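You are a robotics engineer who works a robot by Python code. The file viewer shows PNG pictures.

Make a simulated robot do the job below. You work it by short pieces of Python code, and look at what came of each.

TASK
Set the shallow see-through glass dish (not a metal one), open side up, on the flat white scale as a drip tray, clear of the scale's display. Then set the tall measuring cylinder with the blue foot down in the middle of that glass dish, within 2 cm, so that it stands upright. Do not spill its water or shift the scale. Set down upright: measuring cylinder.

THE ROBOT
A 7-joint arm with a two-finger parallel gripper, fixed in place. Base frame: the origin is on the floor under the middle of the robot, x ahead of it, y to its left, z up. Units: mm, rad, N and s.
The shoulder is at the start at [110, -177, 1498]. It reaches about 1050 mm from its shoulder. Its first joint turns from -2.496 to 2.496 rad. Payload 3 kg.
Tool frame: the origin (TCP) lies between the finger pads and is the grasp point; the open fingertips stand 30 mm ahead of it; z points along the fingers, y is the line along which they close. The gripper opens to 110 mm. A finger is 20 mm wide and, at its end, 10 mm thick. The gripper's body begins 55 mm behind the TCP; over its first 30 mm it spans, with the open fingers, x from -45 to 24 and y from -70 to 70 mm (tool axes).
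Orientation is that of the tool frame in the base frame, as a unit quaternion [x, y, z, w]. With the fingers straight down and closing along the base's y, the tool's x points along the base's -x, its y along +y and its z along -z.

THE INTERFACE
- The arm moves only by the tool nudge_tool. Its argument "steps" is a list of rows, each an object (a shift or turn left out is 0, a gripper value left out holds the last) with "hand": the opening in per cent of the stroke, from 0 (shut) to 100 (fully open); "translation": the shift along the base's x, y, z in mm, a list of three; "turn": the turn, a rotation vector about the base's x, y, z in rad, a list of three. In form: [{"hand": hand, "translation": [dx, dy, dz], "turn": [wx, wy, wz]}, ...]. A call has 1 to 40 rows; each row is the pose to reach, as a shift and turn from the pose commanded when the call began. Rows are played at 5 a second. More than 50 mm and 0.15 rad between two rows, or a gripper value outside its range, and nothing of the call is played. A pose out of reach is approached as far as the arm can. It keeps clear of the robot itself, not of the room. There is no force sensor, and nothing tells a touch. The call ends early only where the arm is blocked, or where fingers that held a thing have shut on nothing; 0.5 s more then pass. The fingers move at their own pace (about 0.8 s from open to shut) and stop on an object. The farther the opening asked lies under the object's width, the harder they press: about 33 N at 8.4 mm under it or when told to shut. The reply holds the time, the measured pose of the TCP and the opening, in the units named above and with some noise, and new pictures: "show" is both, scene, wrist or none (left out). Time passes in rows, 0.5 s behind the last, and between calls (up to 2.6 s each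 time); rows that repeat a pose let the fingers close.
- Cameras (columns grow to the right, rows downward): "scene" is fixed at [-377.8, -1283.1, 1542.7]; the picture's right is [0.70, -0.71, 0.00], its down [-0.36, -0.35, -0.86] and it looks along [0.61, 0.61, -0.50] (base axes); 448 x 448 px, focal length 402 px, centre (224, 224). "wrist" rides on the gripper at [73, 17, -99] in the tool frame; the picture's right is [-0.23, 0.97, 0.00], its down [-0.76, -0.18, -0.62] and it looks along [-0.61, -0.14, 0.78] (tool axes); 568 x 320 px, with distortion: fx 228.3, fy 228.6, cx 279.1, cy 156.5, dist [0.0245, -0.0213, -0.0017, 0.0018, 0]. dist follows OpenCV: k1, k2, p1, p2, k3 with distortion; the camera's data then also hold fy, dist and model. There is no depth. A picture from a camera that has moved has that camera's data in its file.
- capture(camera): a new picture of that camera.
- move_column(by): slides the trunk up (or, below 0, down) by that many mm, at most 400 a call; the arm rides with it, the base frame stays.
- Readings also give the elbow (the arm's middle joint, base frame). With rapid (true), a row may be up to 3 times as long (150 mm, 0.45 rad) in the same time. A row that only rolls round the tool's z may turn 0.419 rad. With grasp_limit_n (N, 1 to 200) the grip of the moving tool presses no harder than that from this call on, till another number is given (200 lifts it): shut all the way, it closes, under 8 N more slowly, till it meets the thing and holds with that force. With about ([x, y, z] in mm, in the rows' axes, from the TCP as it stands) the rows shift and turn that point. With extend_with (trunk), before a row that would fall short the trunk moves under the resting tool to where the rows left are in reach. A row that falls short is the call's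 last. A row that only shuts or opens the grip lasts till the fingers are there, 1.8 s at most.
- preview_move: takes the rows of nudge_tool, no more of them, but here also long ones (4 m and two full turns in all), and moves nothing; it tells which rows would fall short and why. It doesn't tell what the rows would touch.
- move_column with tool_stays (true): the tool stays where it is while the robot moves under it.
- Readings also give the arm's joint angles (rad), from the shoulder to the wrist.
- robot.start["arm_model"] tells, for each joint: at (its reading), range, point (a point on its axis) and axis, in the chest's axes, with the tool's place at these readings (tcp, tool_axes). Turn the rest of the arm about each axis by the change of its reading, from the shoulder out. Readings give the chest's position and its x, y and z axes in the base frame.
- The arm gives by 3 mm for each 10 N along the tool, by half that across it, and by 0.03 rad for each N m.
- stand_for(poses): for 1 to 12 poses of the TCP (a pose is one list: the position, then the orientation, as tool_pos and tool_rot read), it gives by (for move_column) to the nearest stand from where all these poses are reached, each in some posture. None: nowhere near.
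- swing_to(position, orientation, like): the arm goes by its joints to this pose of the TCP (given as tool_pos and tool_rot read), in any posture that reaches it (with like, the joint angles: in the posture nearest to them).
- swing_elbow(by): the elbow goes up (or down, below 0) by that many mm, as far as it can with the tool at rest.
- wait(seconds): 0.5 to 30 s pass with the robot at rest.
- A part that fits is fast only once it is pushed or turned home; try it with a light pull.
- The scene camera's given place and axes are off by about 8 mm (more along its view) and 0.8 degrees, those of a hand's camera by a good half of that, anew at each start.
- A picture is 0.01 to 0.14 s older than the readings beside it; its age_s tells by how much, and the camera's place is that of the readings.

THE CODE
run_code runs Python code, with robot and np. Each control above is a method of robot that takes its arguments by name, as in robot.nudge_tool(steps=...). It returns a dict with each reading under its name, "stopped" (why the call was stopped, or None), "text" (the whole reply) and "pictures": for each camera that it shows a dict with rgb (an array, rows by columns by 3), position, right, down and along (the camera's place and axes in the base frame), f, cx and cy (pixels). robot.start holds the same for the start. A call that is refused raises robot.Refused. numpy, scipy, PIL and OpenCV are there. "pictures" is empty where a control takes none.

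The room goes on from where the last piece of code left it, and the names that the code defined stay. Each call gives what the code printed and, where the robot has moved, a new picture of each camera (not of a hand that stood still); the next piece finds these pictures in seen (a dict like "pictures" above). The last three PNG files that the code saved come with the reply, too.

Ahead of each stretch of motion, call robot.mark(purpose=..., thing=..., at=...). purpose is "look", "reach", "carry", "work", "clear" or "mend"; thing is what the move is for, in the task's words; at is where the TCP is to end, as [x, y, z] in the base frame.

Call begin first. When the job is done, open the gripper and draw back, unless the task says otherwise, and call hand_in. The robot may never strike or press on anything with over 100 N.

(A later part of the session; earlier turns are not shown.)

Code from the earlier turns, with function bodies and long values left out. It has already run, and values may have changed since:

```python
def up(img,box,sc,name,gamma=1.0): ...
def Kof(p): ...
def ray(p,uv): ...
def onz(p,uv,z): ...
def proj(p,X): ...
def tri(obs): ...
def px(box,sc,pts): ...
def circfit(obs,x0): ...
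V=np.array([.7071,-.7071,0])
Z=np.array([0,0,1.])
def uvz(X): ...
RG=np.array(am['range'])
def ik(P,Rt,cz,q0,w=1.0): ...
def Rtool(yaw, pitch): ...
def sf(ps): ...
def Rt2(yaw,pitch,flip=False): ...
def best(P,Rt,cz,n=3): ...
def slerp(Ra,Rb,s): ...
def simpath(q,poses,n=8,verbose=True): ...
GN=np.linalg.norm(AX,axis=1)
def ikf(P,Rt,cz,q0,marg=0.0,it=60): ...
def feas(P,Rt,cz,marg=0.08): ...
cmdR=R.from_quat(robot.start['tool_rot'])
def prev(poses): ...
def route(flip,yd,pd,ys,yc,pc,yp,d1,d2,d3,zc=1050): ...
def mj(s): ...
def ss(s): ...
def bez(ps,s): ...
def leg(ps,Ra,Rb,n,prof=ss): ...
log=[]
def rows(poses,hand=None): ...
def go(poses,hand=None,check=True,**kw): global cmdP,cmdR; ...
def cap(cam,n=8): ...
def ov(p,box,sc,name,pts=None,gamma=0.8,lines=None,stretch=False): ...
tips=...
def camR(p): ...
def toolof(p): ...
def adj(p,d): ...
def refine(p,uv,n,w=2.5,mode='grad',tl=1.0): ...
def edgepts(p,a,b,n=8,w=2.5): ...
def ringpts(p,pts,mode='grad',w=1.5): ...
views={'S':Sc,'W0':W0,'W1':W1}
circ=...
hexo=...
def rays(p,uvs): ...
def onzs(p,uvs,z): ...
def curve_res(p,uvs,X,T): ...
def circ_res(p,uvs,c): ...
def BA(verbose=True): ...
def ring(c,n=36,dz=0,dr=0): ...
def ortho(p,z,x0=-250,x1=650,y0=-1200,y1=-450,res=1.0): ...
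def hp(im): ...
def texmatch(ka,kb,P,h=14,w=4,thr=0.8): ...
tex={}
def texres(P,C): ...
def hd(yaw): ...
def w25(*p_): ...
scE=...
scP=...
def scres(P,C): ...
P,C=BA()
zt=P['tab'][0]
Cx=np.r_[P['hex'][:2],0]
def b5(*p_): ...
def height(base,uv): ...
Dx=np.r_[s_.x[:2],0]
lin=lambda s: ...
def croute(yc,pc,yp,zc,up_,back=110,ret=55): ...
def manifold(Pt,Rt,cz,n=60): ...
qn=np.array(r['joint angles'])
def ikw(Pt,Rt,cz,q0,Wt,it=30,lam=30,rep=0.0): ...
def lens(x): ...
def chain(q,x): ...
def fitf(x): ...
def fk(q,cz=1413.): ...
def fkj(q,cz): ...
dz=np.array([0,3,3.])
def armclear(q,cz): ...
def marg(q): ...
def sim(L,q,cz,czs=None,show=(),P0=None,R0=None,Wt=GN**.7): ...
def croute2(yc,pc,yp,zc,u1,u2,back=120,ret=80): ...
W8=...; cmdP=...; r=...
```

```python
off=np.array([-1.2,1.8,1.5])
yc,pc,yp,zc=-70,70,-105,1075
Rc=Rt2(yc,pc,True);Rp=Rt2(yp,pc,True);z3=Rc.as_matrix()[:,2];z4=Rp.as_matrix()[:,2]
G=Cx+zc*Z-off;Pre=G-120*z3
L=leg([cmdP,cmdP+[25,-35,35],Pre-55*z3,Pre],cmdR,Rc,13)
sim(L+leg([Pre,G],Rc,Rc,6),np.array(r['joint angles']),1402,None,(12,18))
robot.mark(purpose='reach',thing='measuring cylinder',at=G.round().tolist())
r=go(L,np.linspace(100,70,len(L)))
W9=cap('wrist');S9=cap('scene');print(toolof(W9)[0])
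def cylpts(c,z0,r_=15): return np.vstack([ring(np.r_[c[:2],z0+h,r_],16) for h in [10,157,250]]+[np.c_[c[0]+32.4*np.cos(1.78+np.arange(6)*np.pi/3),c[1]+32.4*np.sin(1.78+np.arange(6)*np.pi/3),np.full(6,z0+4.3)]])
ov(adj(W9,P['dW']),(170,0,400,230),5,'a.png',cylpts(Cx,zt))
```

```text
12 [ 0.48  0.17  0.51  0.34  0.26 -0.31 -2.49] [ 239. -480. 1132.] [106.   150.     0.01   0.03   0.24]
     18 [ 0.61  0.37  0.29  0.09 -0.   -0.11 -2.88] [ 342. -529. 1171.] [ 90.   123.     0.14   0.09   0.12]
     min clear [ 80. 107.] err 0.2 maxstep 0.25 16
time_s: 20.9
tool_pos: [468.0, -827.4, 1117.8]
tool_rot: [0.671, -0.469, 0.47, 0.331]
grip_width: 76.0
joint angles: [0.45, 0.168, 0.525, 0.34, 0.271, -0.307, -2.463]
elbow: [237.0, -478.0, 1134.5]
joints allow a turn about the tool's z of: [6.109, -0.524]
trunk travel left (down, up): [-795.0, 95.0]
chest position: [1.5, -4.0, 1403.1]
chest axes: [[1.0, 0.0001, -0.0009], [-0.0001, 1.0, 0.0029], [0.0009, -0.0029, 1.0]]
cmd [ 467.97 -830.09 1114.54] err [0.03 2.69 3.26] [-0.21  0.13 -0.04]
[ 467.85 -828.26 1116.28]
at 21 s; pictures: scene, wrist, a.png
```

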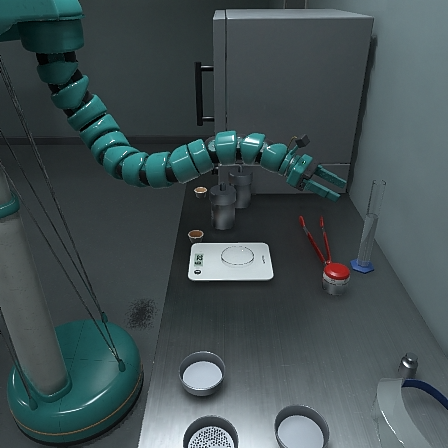

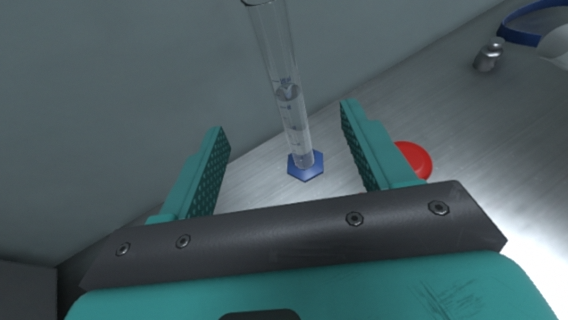

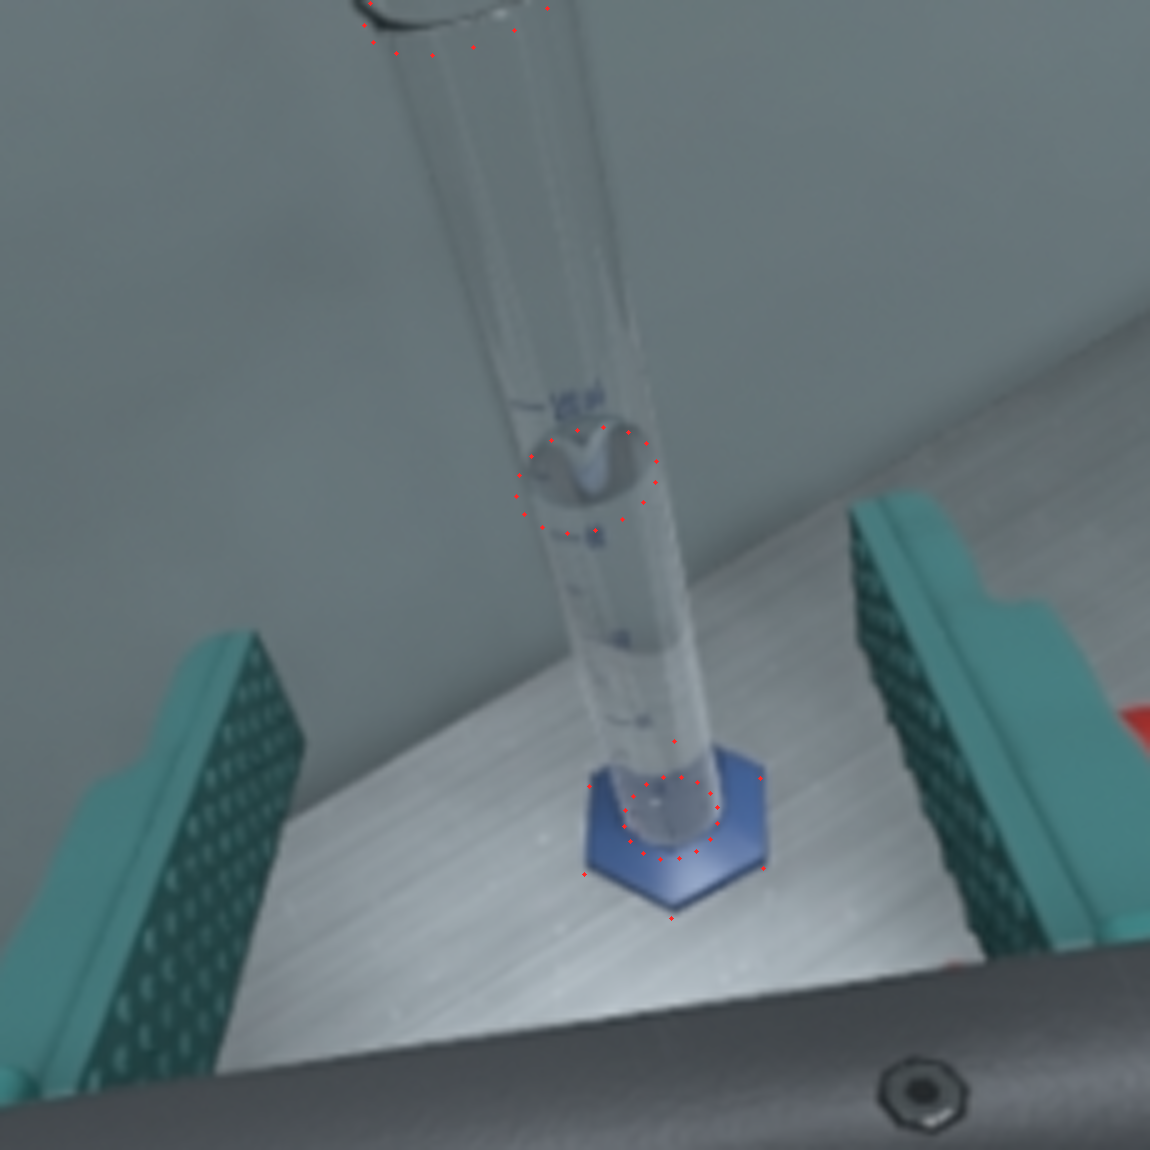

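```python
views['W9']=W9;views['W8']=W8
A9=adj(W9,P['dW']);hx=proj(A9,cylpts(Cx,zt)[-6:])
u9=px((170,0),5,[(590,778),(586,862),(674,906),(767,857),(765,768)])
ii=[int(np.argmin(np.linalg.norm(hx-u,axis=1))) for u in u9];print(ii)
hexo.append(('W9',u9,ii,1))
A8=adj(W8,P['dW']);rg=ring(np.r_[Dx[0],Dx[1]-1.5,927,43],18)
circ['glass2']=([274.7,-686.7,927,43],[('W8',ringpts(W8,proj(A8,rg),'dark',2)),('S',ringpts(S9,proj(adj(S9,P['dS']),ring(np.r_[Dx[:2],927,43],18)),'dark',1.2))])
scE+=[('W8',1,edgepts(W8,*px((120,0),4,[(445,45),(282,510)]),w=1.5)),('W8',3,edgepts(W8,*px((120,0),4,[(342,668),(640,812)])))]
scP['logo'].append(('W8',px((120,0),4,(417,355))))
tex['W5','W8']=texmatch('W5','W8',P)
P,C=BA()
Cx=np.r_[P['hex'][:2],0]
ov(C['W9'],(170,0,400,230),5,'a.png',cylpts(Cx,P['tab'][0],14.5))
tp,tr=toolof(adj(W9,P['nW9']))
Sv=dict(C['S']);Sv['rgb']=S9['rgb']
ov(Sv,(280,125,400,280),7,'b.png',np.vstack([cylpts(Cx,P['tab'][0],14.5),tr.apply(tips[:4]*[.95,38/55,1])+tp]))
```

```text
[4, 5, 0, 1, 2]
dS [  1.66  -5.15 -12.99  -0.4   -0.09   0.21] +- [2.43 2.95 2.84 0.17 0.14 0.13]
dW [-0.78 -2.   -3.94 -0.09 -0.19 -0.18] +- [0.35 0.41 1.12 0.13 0.1  0.1 ]
tab [ 896.38  499.77 1099.42   -0.1 ] +- [1.22 1.53 1.75 0.13]
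hex [ 504.68 -935.18    4.6    32.45    1.77] +- [1.05 0.85 0.69 0.31 0.01]
tipw [ 9.57 55.55] +- [0.17 0.41]
nW0 [-0.04  0.28  0.07 -0.03  0.    0.  ] +- [0.64 0.68 0.7  0.09 0.09 0.09]
nW1 [ 0.28  0.29  0.01 -0.01 -0.01  0.03] +- [0.47 0.52 0.46 0.08 0.07 0.06]
nW2 [ 0.05  1.02 -0.59 -0.01 -0.07  0.05] +- [0.42 0.56 0.42 0.08 0.07 0.07]
nW3 [-0.26 -1.29  0.17  0.02  0.06 -0.09] +- [0.44 0.62 0.49 0.1  0.09 0.09]
nW5 [-0.61 -0.03  0.15  0.08  0.01 -0.01] +- [0.52 0.52 0.47 0.09 0.08 0.07]
nW9 [-0.11  0.78  0.01 -0.09 -0.01  0.01] +- [0.65 0.83 0.7  0.11 0.09 0.1 ]
nW8 [ 0.02 -0.3  -0.56 -0.   -0.03  0.01] +- [0.51 0.55 0.64 0.09 0.09 0.08]
glass [ 233.52 -903.08  909.95   43.04] +- [0.51 0.55 1.31 0.22]
mrim [ -44.65 -892.73  920.5    45.04] +- [0.94 0.69 1.24 0.2 ]
mfloor [ -44.23 -893.12  900.44   38.35] +- [0.99 0.74 1.51 0.49]
glass2 [ 274.46 -687.55  927.41   42.8 ] +- [0.6  0.59 1.43 0.24]
pivot [ 422.42 -879.3   926.7 ] +- [2.6  0.84 2.43]
scale [ 551.15  770.16 -378.25 -209.3   914.34   -0.03] +- [1.52 1.35 2.49 2.73 1.36 0.2 ]
spT [ 157.88 -652.86] +- [0.74 0.76]
spd1 [ 185.16 -643.44] +- [0.7  0.78]
spd2 [ 168.36 -626.69] +- [0.74 0.84]
splogo [ 323.44 -739.07] +- [0.71 0.6 ]
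{'prior': 0.9, 'nW0': 0.2, 'nW1': 0.3, 'nW2': 0.8, 'nW3': 0.9, 'nW5': 0.5, 'nW9': 0.6, 'nW8': 0.4, 'glassS': 0.5, 'glassW1': 0.7, 'glassW2': 1.1, 'glassW3': 0.3, 'mrimS': 0.5, 'mrimW1': 0.6, 'mrimW0': 2.1, 'mfloorS': 0.5, 'mfloorW1': 0.4, 'mfloorW0': 0.7, 'glass2W8': 0.3, 'glass2S': 0.5, 'pivotS': 0.2, 'pivotW1': 0.5, 'pivotW2': 0.3, 'hexS1': 0.4, 'hexW11': 0.6, 'hexS0': 0.4, 'hexW10': 0.4, 'hexW91': 0.5, 'frS': 0.3, 'frW0': 0.2, 'frW1': 0.2, 'frW2': 0.1, 'frW5': 0.4, 'bkS': 1.1, 'bkW1': 0.3, 'tips': 0.5, 'tS0': 1.2, 'tS1': 1.1, 'texW1W2': 0.4, 'texW2W3': 0.6, 'texW1W3': 0.5, 'texW5W8': 0.3, 'scS_0': 0.2, 'scS_1': 0.2, 'scS_3': 0.3, 'scW5_0': 0.2, 'scW5_1': 0.3, 'scW5_2': 0.4, 'scW5_3': 0.1, 'scW1_1': 0.6, 'scW1_2': 0.3, 'scW8_1': 0.4, 'scW8_3': 0.1, 'spTS': 1.0, 'spTW5': 0.2, 'spd1S': 0.6, 'spd1W5': 0.1, 'spd2S': 0.8, 'spd2W5': 0.2, 'splogoS': 0.3, 'splogoW5': 0.1, 'splogoW8': 0.2}
at 21 s; pictures: a.png, b.png
```

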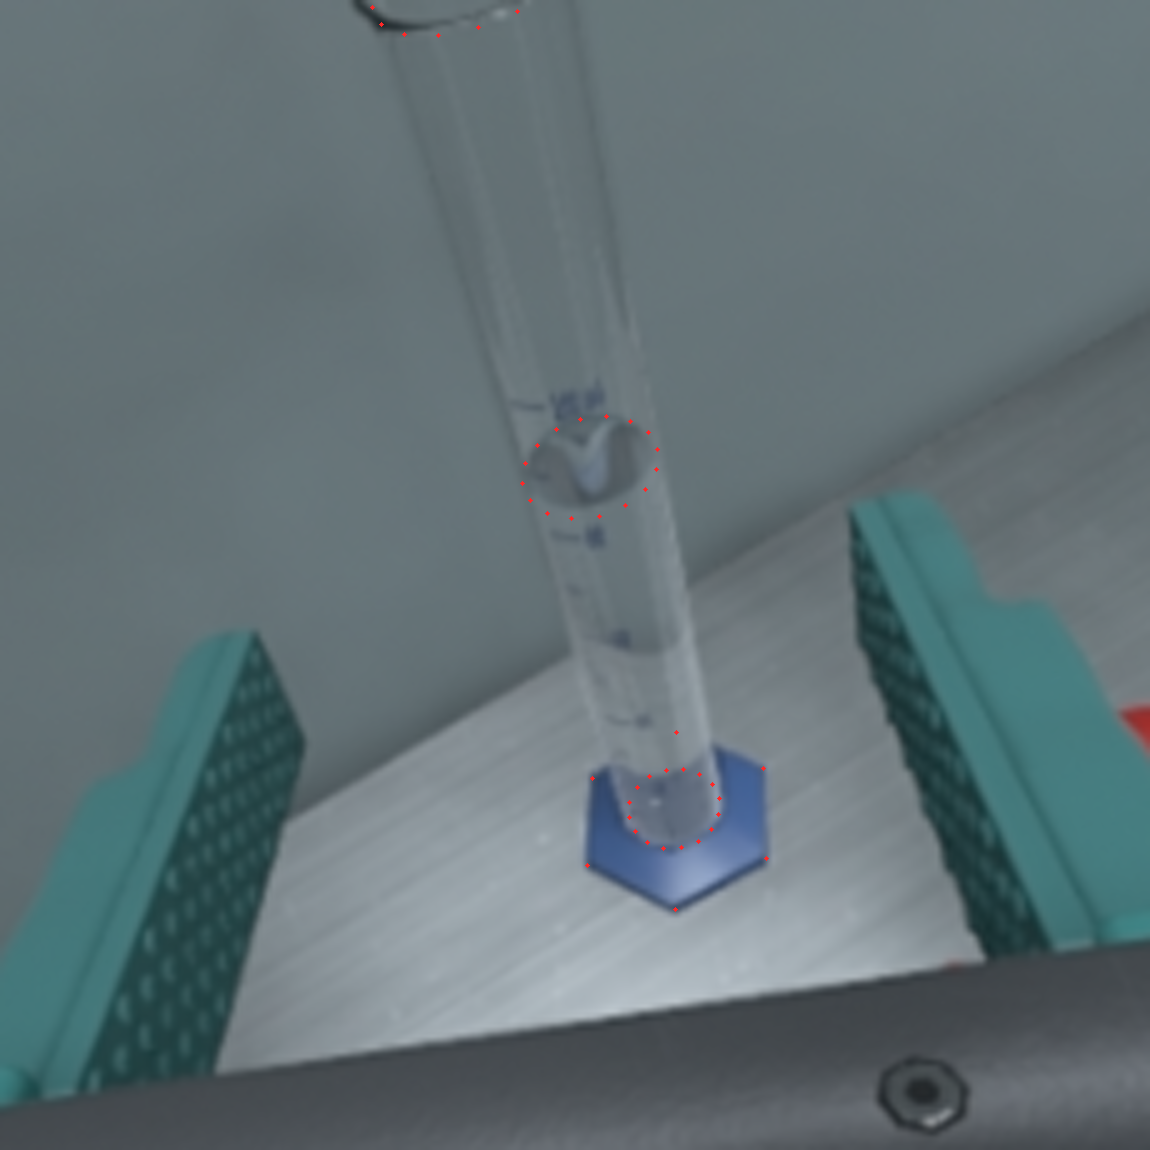

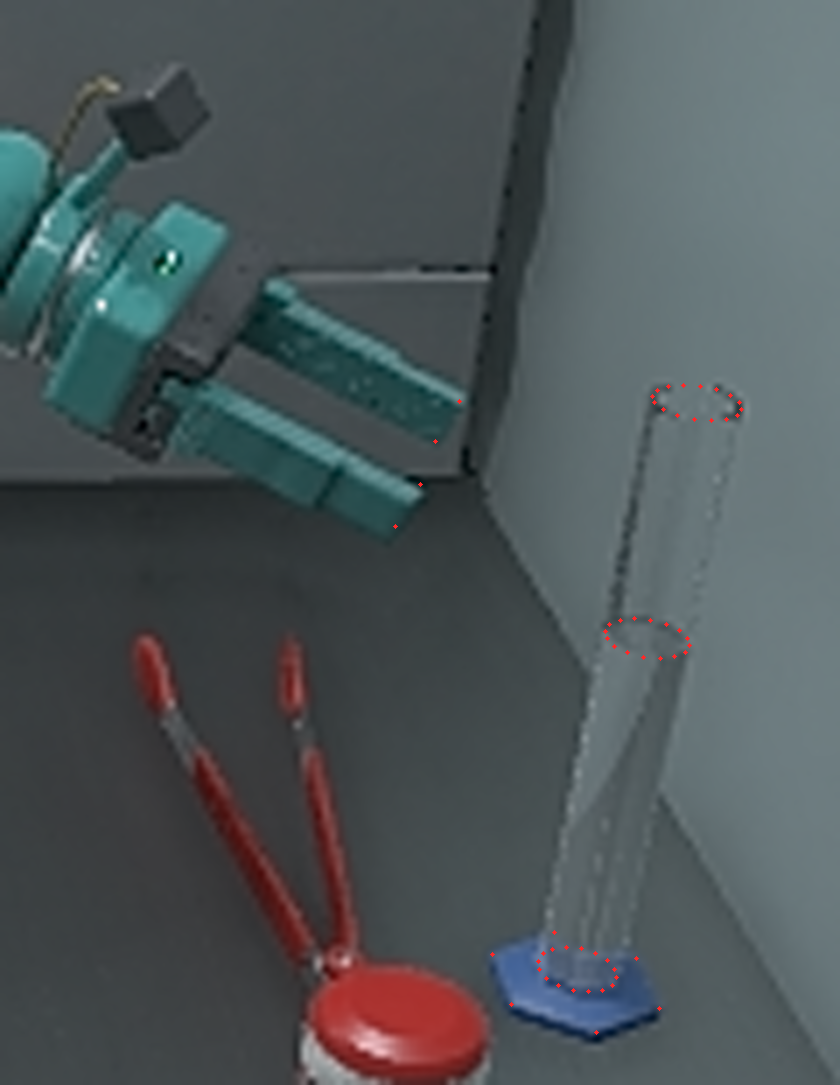

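```python
off=toolof(adj(W9,P['nW9']))[0]-cmdP;print(off)
G=Cx+zc*Z-off-2*z3
robot.mark(purpose='reach',thing='measuring cylinder',at=G.round().tolist())
r=go(leg([cmdP,G],Rc,Rc,9))
W10=cap('wrist');S10=cap('scene');tp,tr=toolof(W10);print(tp)
cl=tr.apply([[x,0,z] for x in [-10,0,10] for z in [2]])+tp
ov(adj(W10,P['dW']),(170,0,400,230),5,'a.png',np.vstack([cylpts(Cx,P['tab'][0],14.5),cl,tr.apply([[0,-38,2],[0,38,2]])+tp]))
def sv(S): q=dict(C['S']);q['rgb']=S['rgb'];return q
ov(sv(S10),(300,145,410,280),8,'b.png',np.vstack([cylpts(Cx,P['tab'][0],14.5),tr.apply(tips[:4]*[.95,38/55,1])+tp]))
```

```text
[-0.1   2.7   1.26]
time_s: 23.7
tool_pos: [504.2, -931.9, 1077.8]
tool_rot: [0.672, -0.469, 0.47, 0.33]
grip_width: 76.1
joint angles: [0.592, 0.361, 0.298, 0.105, 0.023, -0.119, -2.883]
elbow: [338.6, -528.0, 1169.9]
joints allow a turn about the tool's z of: [6.283, -0.175]
trunk travel left (down, up): [-795.0, 95.0]
chest position: [2.0, -4.5, 1403.3]
chest axes: [[1.0, 0.0, -0.0013], [0.0001, 1.0, 0.0032], [0.0013, -0.0032, 1.0]]
cmd [ 504.14 -936.11 1074.43] err [0.06 4.21 3.37] [-0.09  0.13  0.07]
[ 504.32 -934.29 1076.22]
at 24 s; pictures: scene, wrist, a.png, b.png
```

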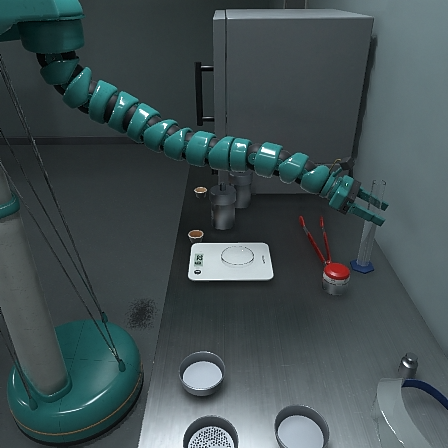

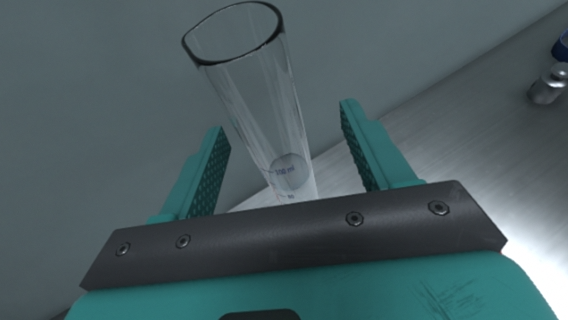

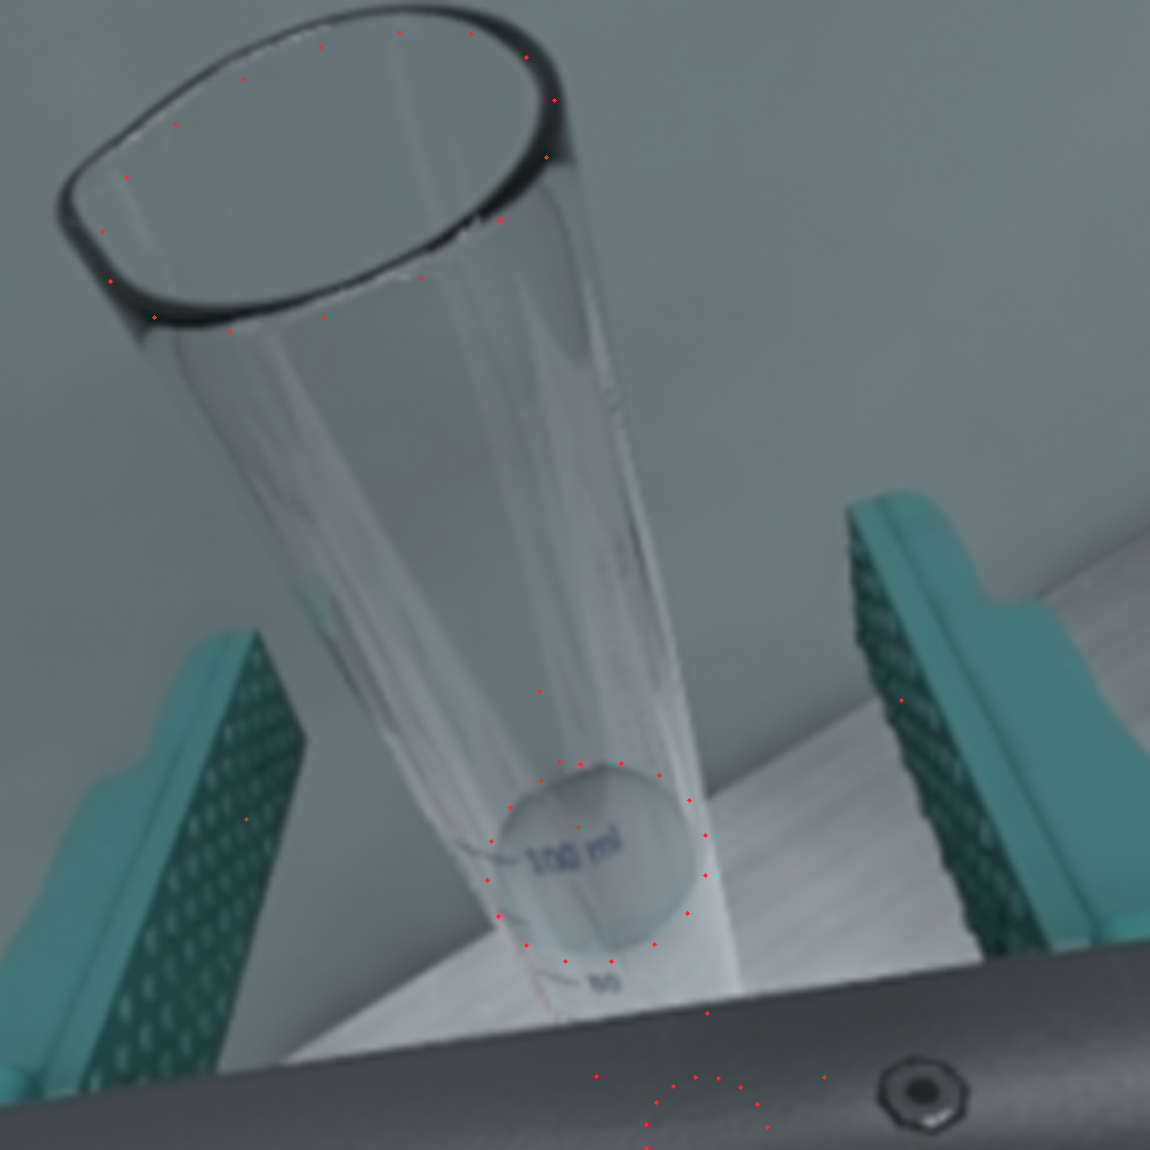

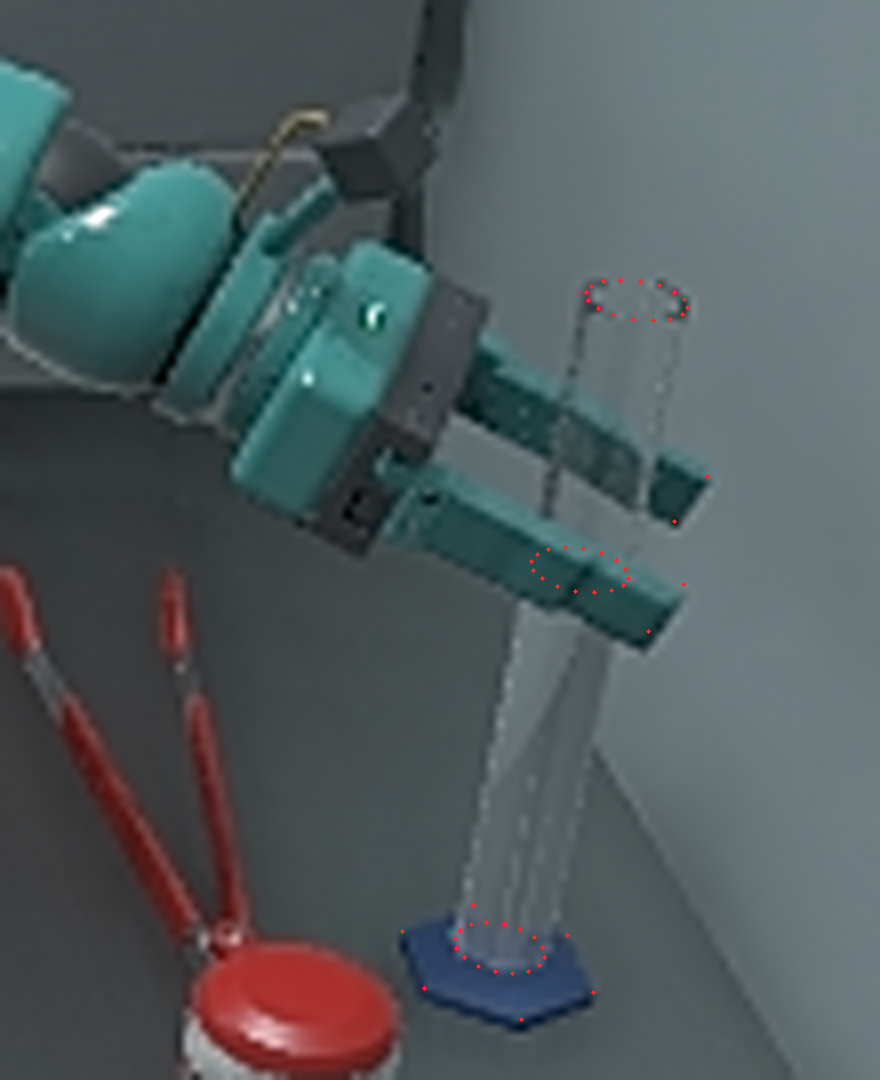

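```python
r=go([(cmdP,cmdR)],0,check=False,grasp_limit_n=20)
W11=cap('wrist');S11=cap('scene');tp11,tr11=toolof(W11);print(tp11)
G=cmdP.copy()
ov(adj(W11,P['dW']),(170,0,400,230),5,'a.png',cylpts(Cx,P['tab'][0],14.5))
ov(sv(S11),(300,145,410,280),8,'b.png',cylpts(Cx,P['tab'][0],14.5))
```

```text
time_s: 25.8
tool_pos: [504.7, -933.7, 1076.4]
tool_rot: [0.672, -0.468, 0.47, 0.33]
grip_width: 31.5
joint angles: [0.597, 0.36, 0.297, 0.106, 0.023, -0.119, -2.885]
elbow: [335.8, -527.7, 1165.3]
joints allow a turn about the tool's z of: [6.283, -0.175]
trunk travel left (down, up): [-795.0, 95.0]
chest position: [1.1, -5.3, 1403.8]
chest axes: [[1.0, 0.0, -0.0014], [0.0, 1.0, 0.0034], [0.0014, -0.0034, 1.0]]
cmd [ 504.14 -936.11 1074.43] err [0.56 2.41 1.97] [-0.15  0.17  0.15]
[ 504.14 -934.26 1075.64]
at 26 s; pictures: scene, wrist, a.png, b.png
```

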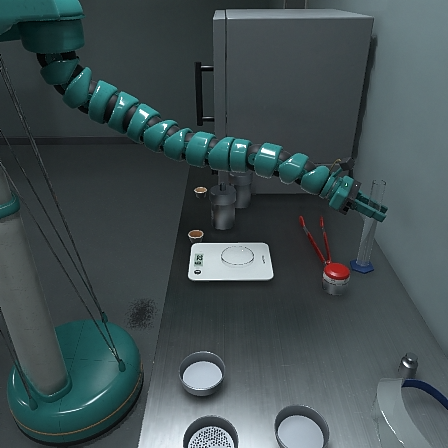

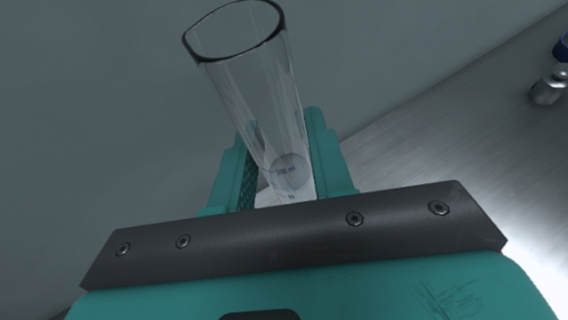

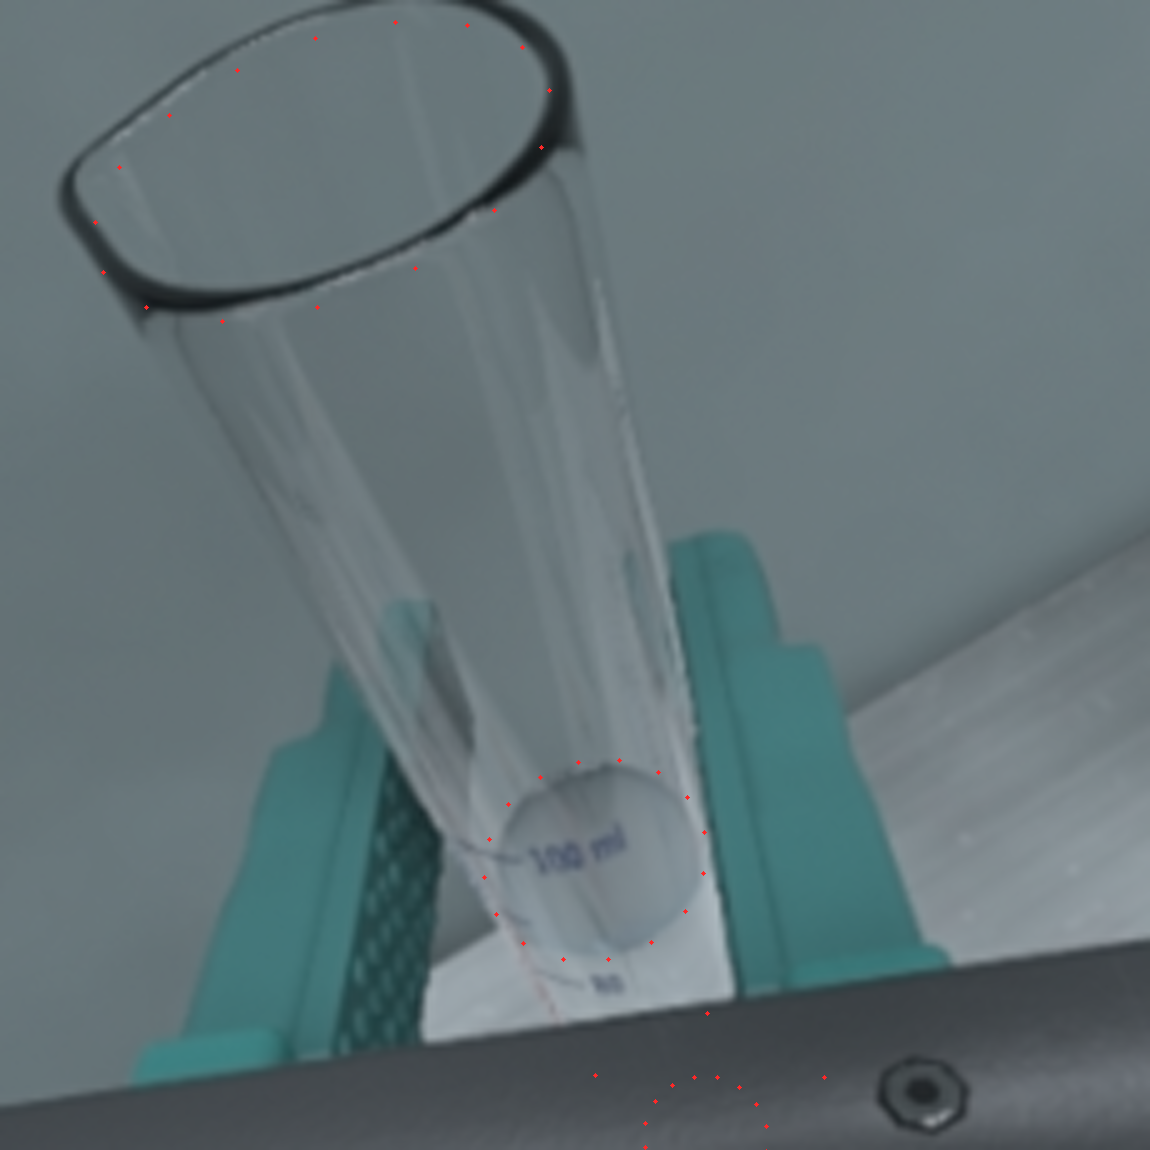

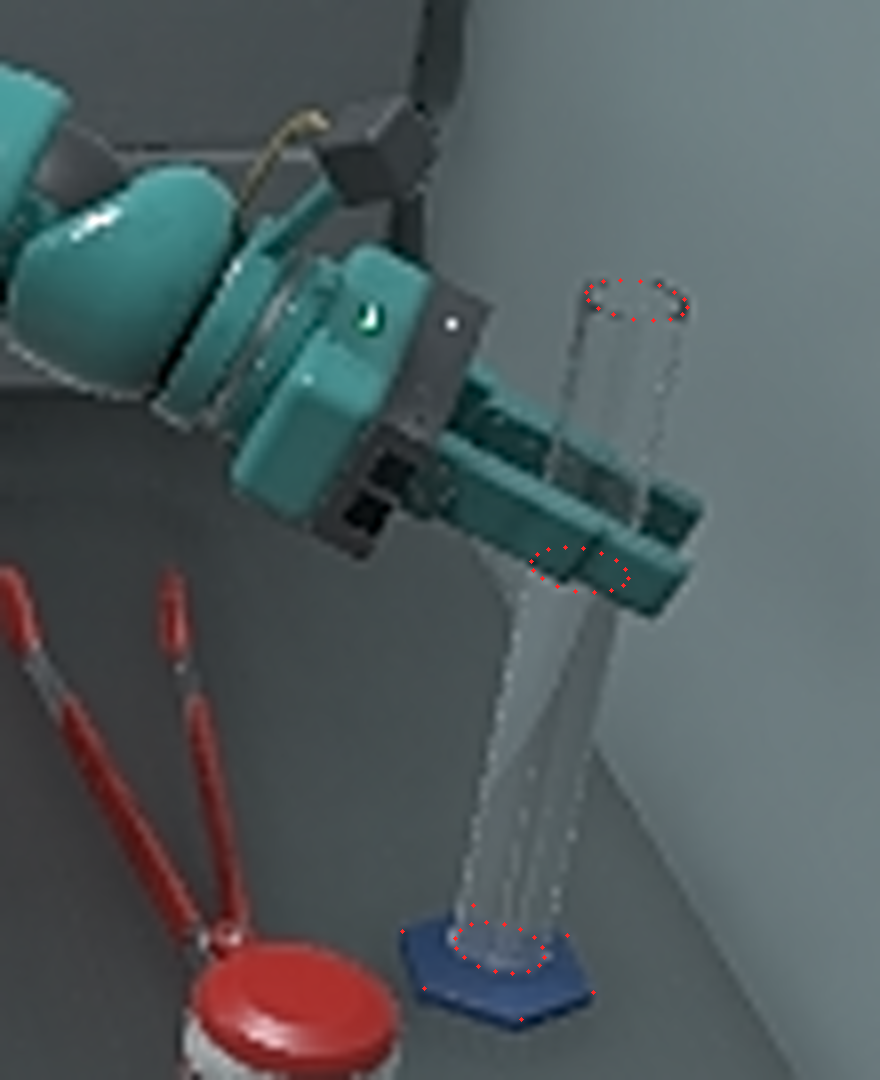

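```python
Dx=np.r_[P['glass2'][:2],0]
footT=tr11.inv().apply(Cx+P['tab'][0]*Z-tp11);print('foot in tool',footT)
off=np.array([-1.0,2.0,1.5])
zfloor=P['scale'][4]+2
Pp=Dx+zfloor*Z-Rp.apply(footT)-off;print(Pp)
robot.mark(purpose='carry',thing='measuring cylinder',at=Pp.round().tolist())
r=robot.move_column(by=75);print(r['text']);cmdP=cmdP+75*Z;log.append(r)
W12=cap('wrist');S12=cap('scene');tp,tr=toolof(W12);ft=tp+tr.apply(footT);print(tp,ft)
Hv=Pp+23*Z
Lc=leg([cmdP,cmdP+[-90,100,0],Hv+[25,-28,34],Hv],Rc,Rp,18)
Lr=leg([Hv,Pp],Rp,Rp,4)+leg([Pp,Pp-85*z4],Rp,Rp,7)
print(prev(Lc+Lr)['text']);sim(Lc+Lr,np.array(r['joint angles']),1478,None,range(0,29,2))
ov(adj(W12,P['dW']),(170,0,400,230),5,'a.png',cylpts(ft,ft[2],14.5))
ov(sv(S12),(300,115,420,280),7,'b.png',cylpts(ft,ft[2],14.5))
```

```text
foot in tool [-168.23   -0.68   61.94]
[ 274.98 -688.73 1094.1 ]
time_s: 27.3
tool_pos: [505.4, -932.8, 1151.3]
tool_rot: [0.672, -0.467, 0.47, 0.33]
grip_width: 31.5
joint angles: [0.613, 0.356, 0.286, 0.11, 0.005, -0.122, -2.869]
elbow: [336.1, -530.5, 1240.4]
trunk travel left (down, up): [-870.0, 20.0]
chest position: [2.4, -5.9, 1479.6]
chest axes: [[1.0, 0.0, -0.0015], [0.0, 1.0, 0.0036], [0.0015, -0.0036, 1.0]]
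[ 504.5  -933.84 1150.33] [ 504.88 -934.84  971.07]
every row is in reach
     0 [ 0.61  0.36  0.29  0.11  0.   -0.12 -2.86] [ 337. -527. 1240.] [156.   199.     0.01   0.01   0.14]
     2 [ 0.52  0.31  0.36  0.16  0.03 -0.16 -2.74] [ 321. -510. 1222.] [144.   199.     0.     0.11   0.26]
     4 [ 0.42  0.23  0.45  0.24  0.05 -0.23 -2.49] [ 280. -487. 1200.] [140.   199.     0.     0.17   0.35]
     6 [ 0.45  0.14  0.52  0.34  0.06 -0.33 -2.22] [ 223. -468. 1187.] [148.   199.     0.     0.21   0.22]
     8 [ 0.57  0.08  0.54  0.44  0.05 -0.43 -2.03] [ 175. -448. 1181.] [145.   196.     0.     0.19   0.17]
     10 [ 0.68  0.04  0.55  0.51  0.   -0.51 -1.93] [ 146. -427. 1174.] [134.   190.     0.09   0.13   0.17]
     12 [ 0.72  0.02  0.54  0.55 -0.06 -0.56 -1.88] [ 133. -409. 1165.] [124.   182.     0.05   0.07   0.18]
     14 [ 0.72  0.    0.53  0.56 -0.12 -0.59 -1.84] [ 131. -399. 1157.] [115.   173.     0.02   0.04   0.2 ]
     16 [ 0.7  -0.    0.52  0.56 -0.15 -0.61 -1.82] [ 134. -395. 1152.] [109.   168.     0.01   0.01   0.22]
     18 [ 0.69 -0.01  0.51  0.56 -0.17 -0.61 -1.82] [ 134. -393. 1149.] [106.   164.     0.     0.01   0.23]
     20 [ 0.66 -0.01  0.5   0.54 -0.2  -0.59 -1.8 ] [ 134. -389. 1140.] [ 93.   147.     0.01   0.03   0.26]
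     22 [ 0.65 -0.02  0.49  0.55 -0.22 -0.6  -1.8 ] [ 135. -386. 1137.] [ 90.   145.     0.01   0.02   0.25]
     24 [ 0.65 -0.02  0.49  0.58 -0.24 -0.63 -1.81] [ 139. -376. 1138.] [ 90.   155.     0.06   0.07   0.15]
     26 [ 0.62 -0.03  0.48  0.61 -0.28 -0.68 -1.83] [ 145. -364. 1140.] [ 90.   168.     0.08   0.06   0.01]
     28 [ 0.6  -0.04  0.45  0.62 -0.37 -0.69 -1.89] [ 153. -353. 1132.] [ 90.   173.     0.02   0.06  -0.03]
     min clear [ 90. 144.] err 0.1 maxstep 0.21 6
at 27 s; pictures: scene, wrist, a.png, b.png
```

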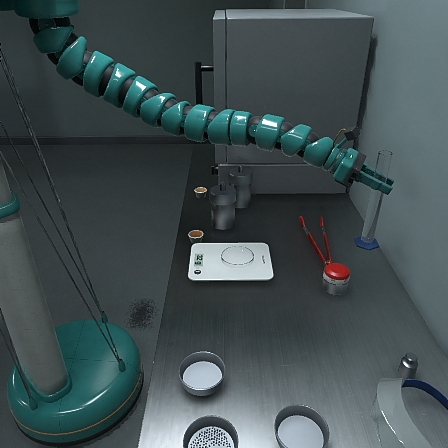

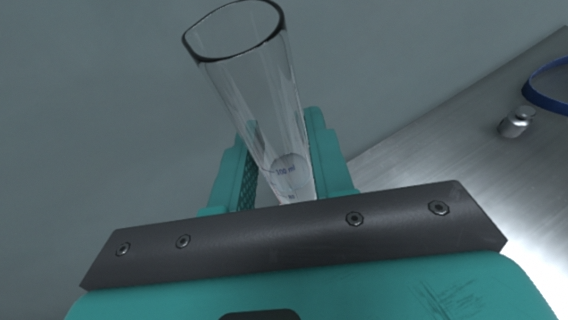

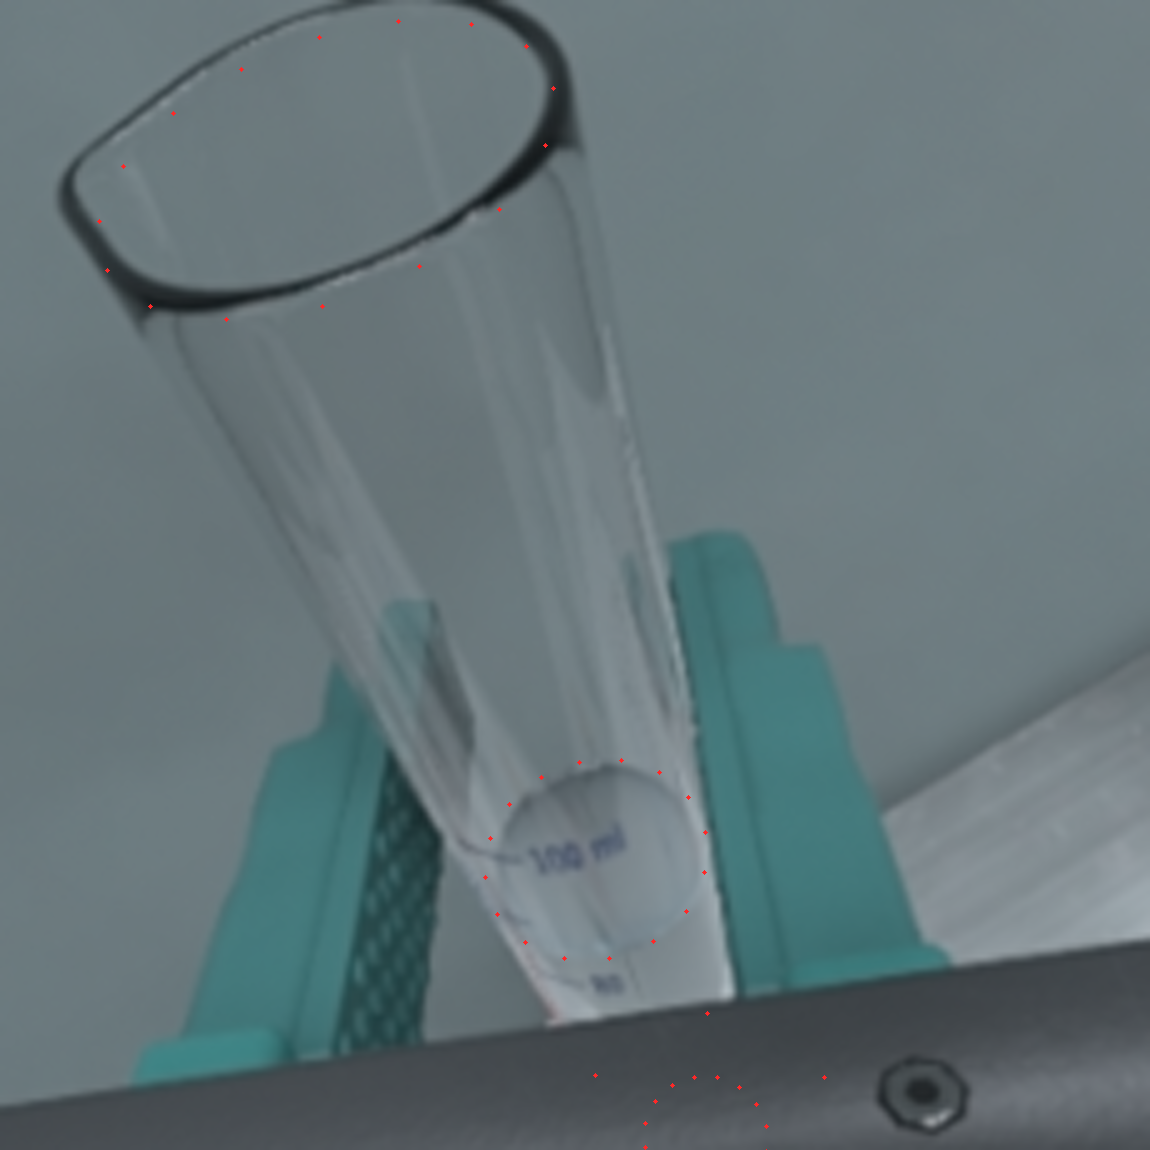

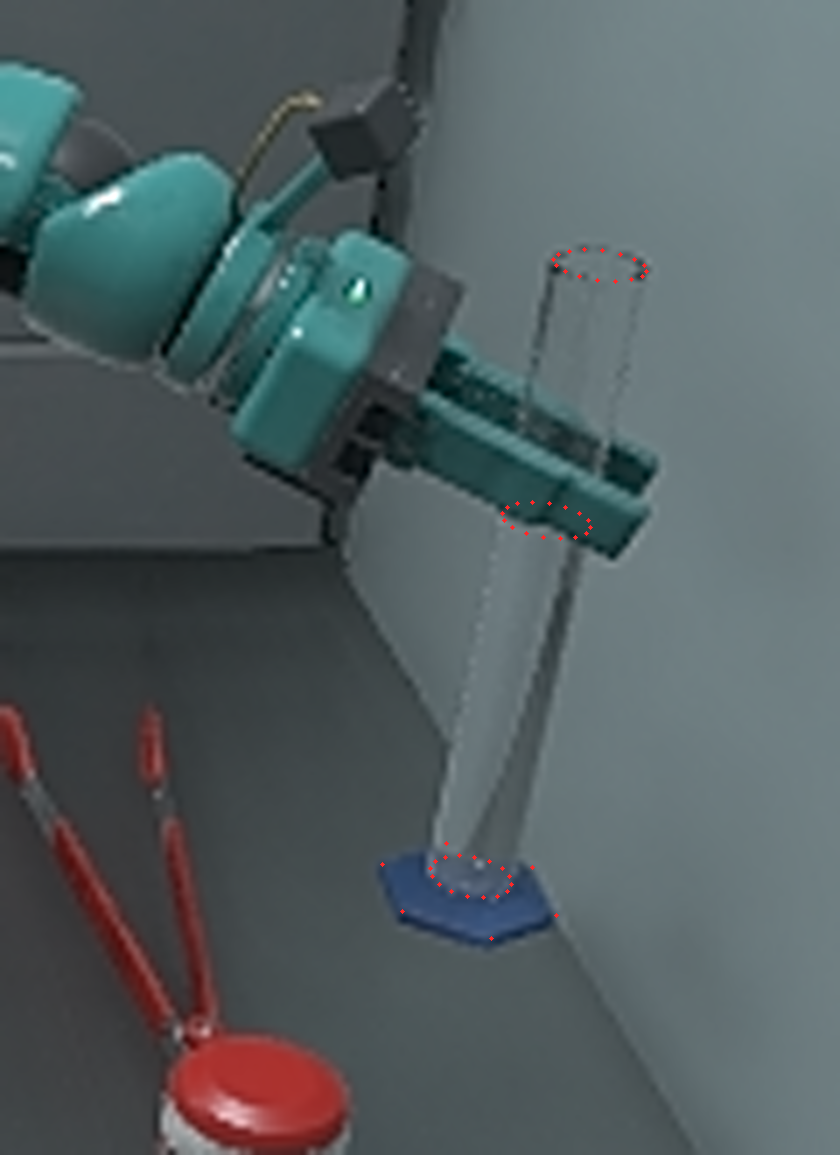

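```python
robot.mark(purpose='carry',thing='measuring cylinder',at=Pp.round().tolist())
r=go(Lc)
W13=cap('wrist');S13=cap('scene');tp,tr=toolof(W13);ft=tp+tr.apply(footT);print(tp,'foot',ft,'dish',P['glass2'],'axis',tr.apply(tr11.inv().apply(Z))*57.3)
def held(tp,tr): return tr.apply(tr11.inv().apply(cylpts(Cx,P['tab'][0],14.5)-tp11))+tp
ov(sv(S13),(205,225,275,285),16,'b.png',np.vstack([held(tp,tr)[-6:],ring(P['glass2'])]))
ov(sv(S13),(170,120,300,290),7,'a.png',held(tp,tr))
```

```text
time_s: 31.8
tool_pos: [274.4, -685.5, 1120.0]
tool_rot: [-0.499, 0.649, -0.351, -0.455]
grip_width: 31.5
joint angles: [0.712, 0.002, 0.387, 0.559, -0.384, -0.588, -1.993]
elbow: [147.4, -375.1, 1121.0]
joints allow a turn about the tool's z of: [5.585, -1.222]
trunk travel left (down, up): [-870.0, 20.0]
chest position: [1.2, -4.3, 1477.9]
chest axes: [[1.0, 0.0, -0.0005], [0.0, 1.0, 0.0025], [0.0005, -0.0025, 1.0]]
cmd [ 274.98 -688.73 1117.1 ] err [-0.58  3.23  2.9 ] [-0.15 -0.05  0.17]
[ 273.39 -686.86 1120.16] foot [ 274.02 -688.22  940.89] dish [ 274.46 -687.55  927.41   42.8 ] axis [-0.23  0.1  57.3 ]
at 32 s; pictures: scene, wrist, b.png, a.png
```

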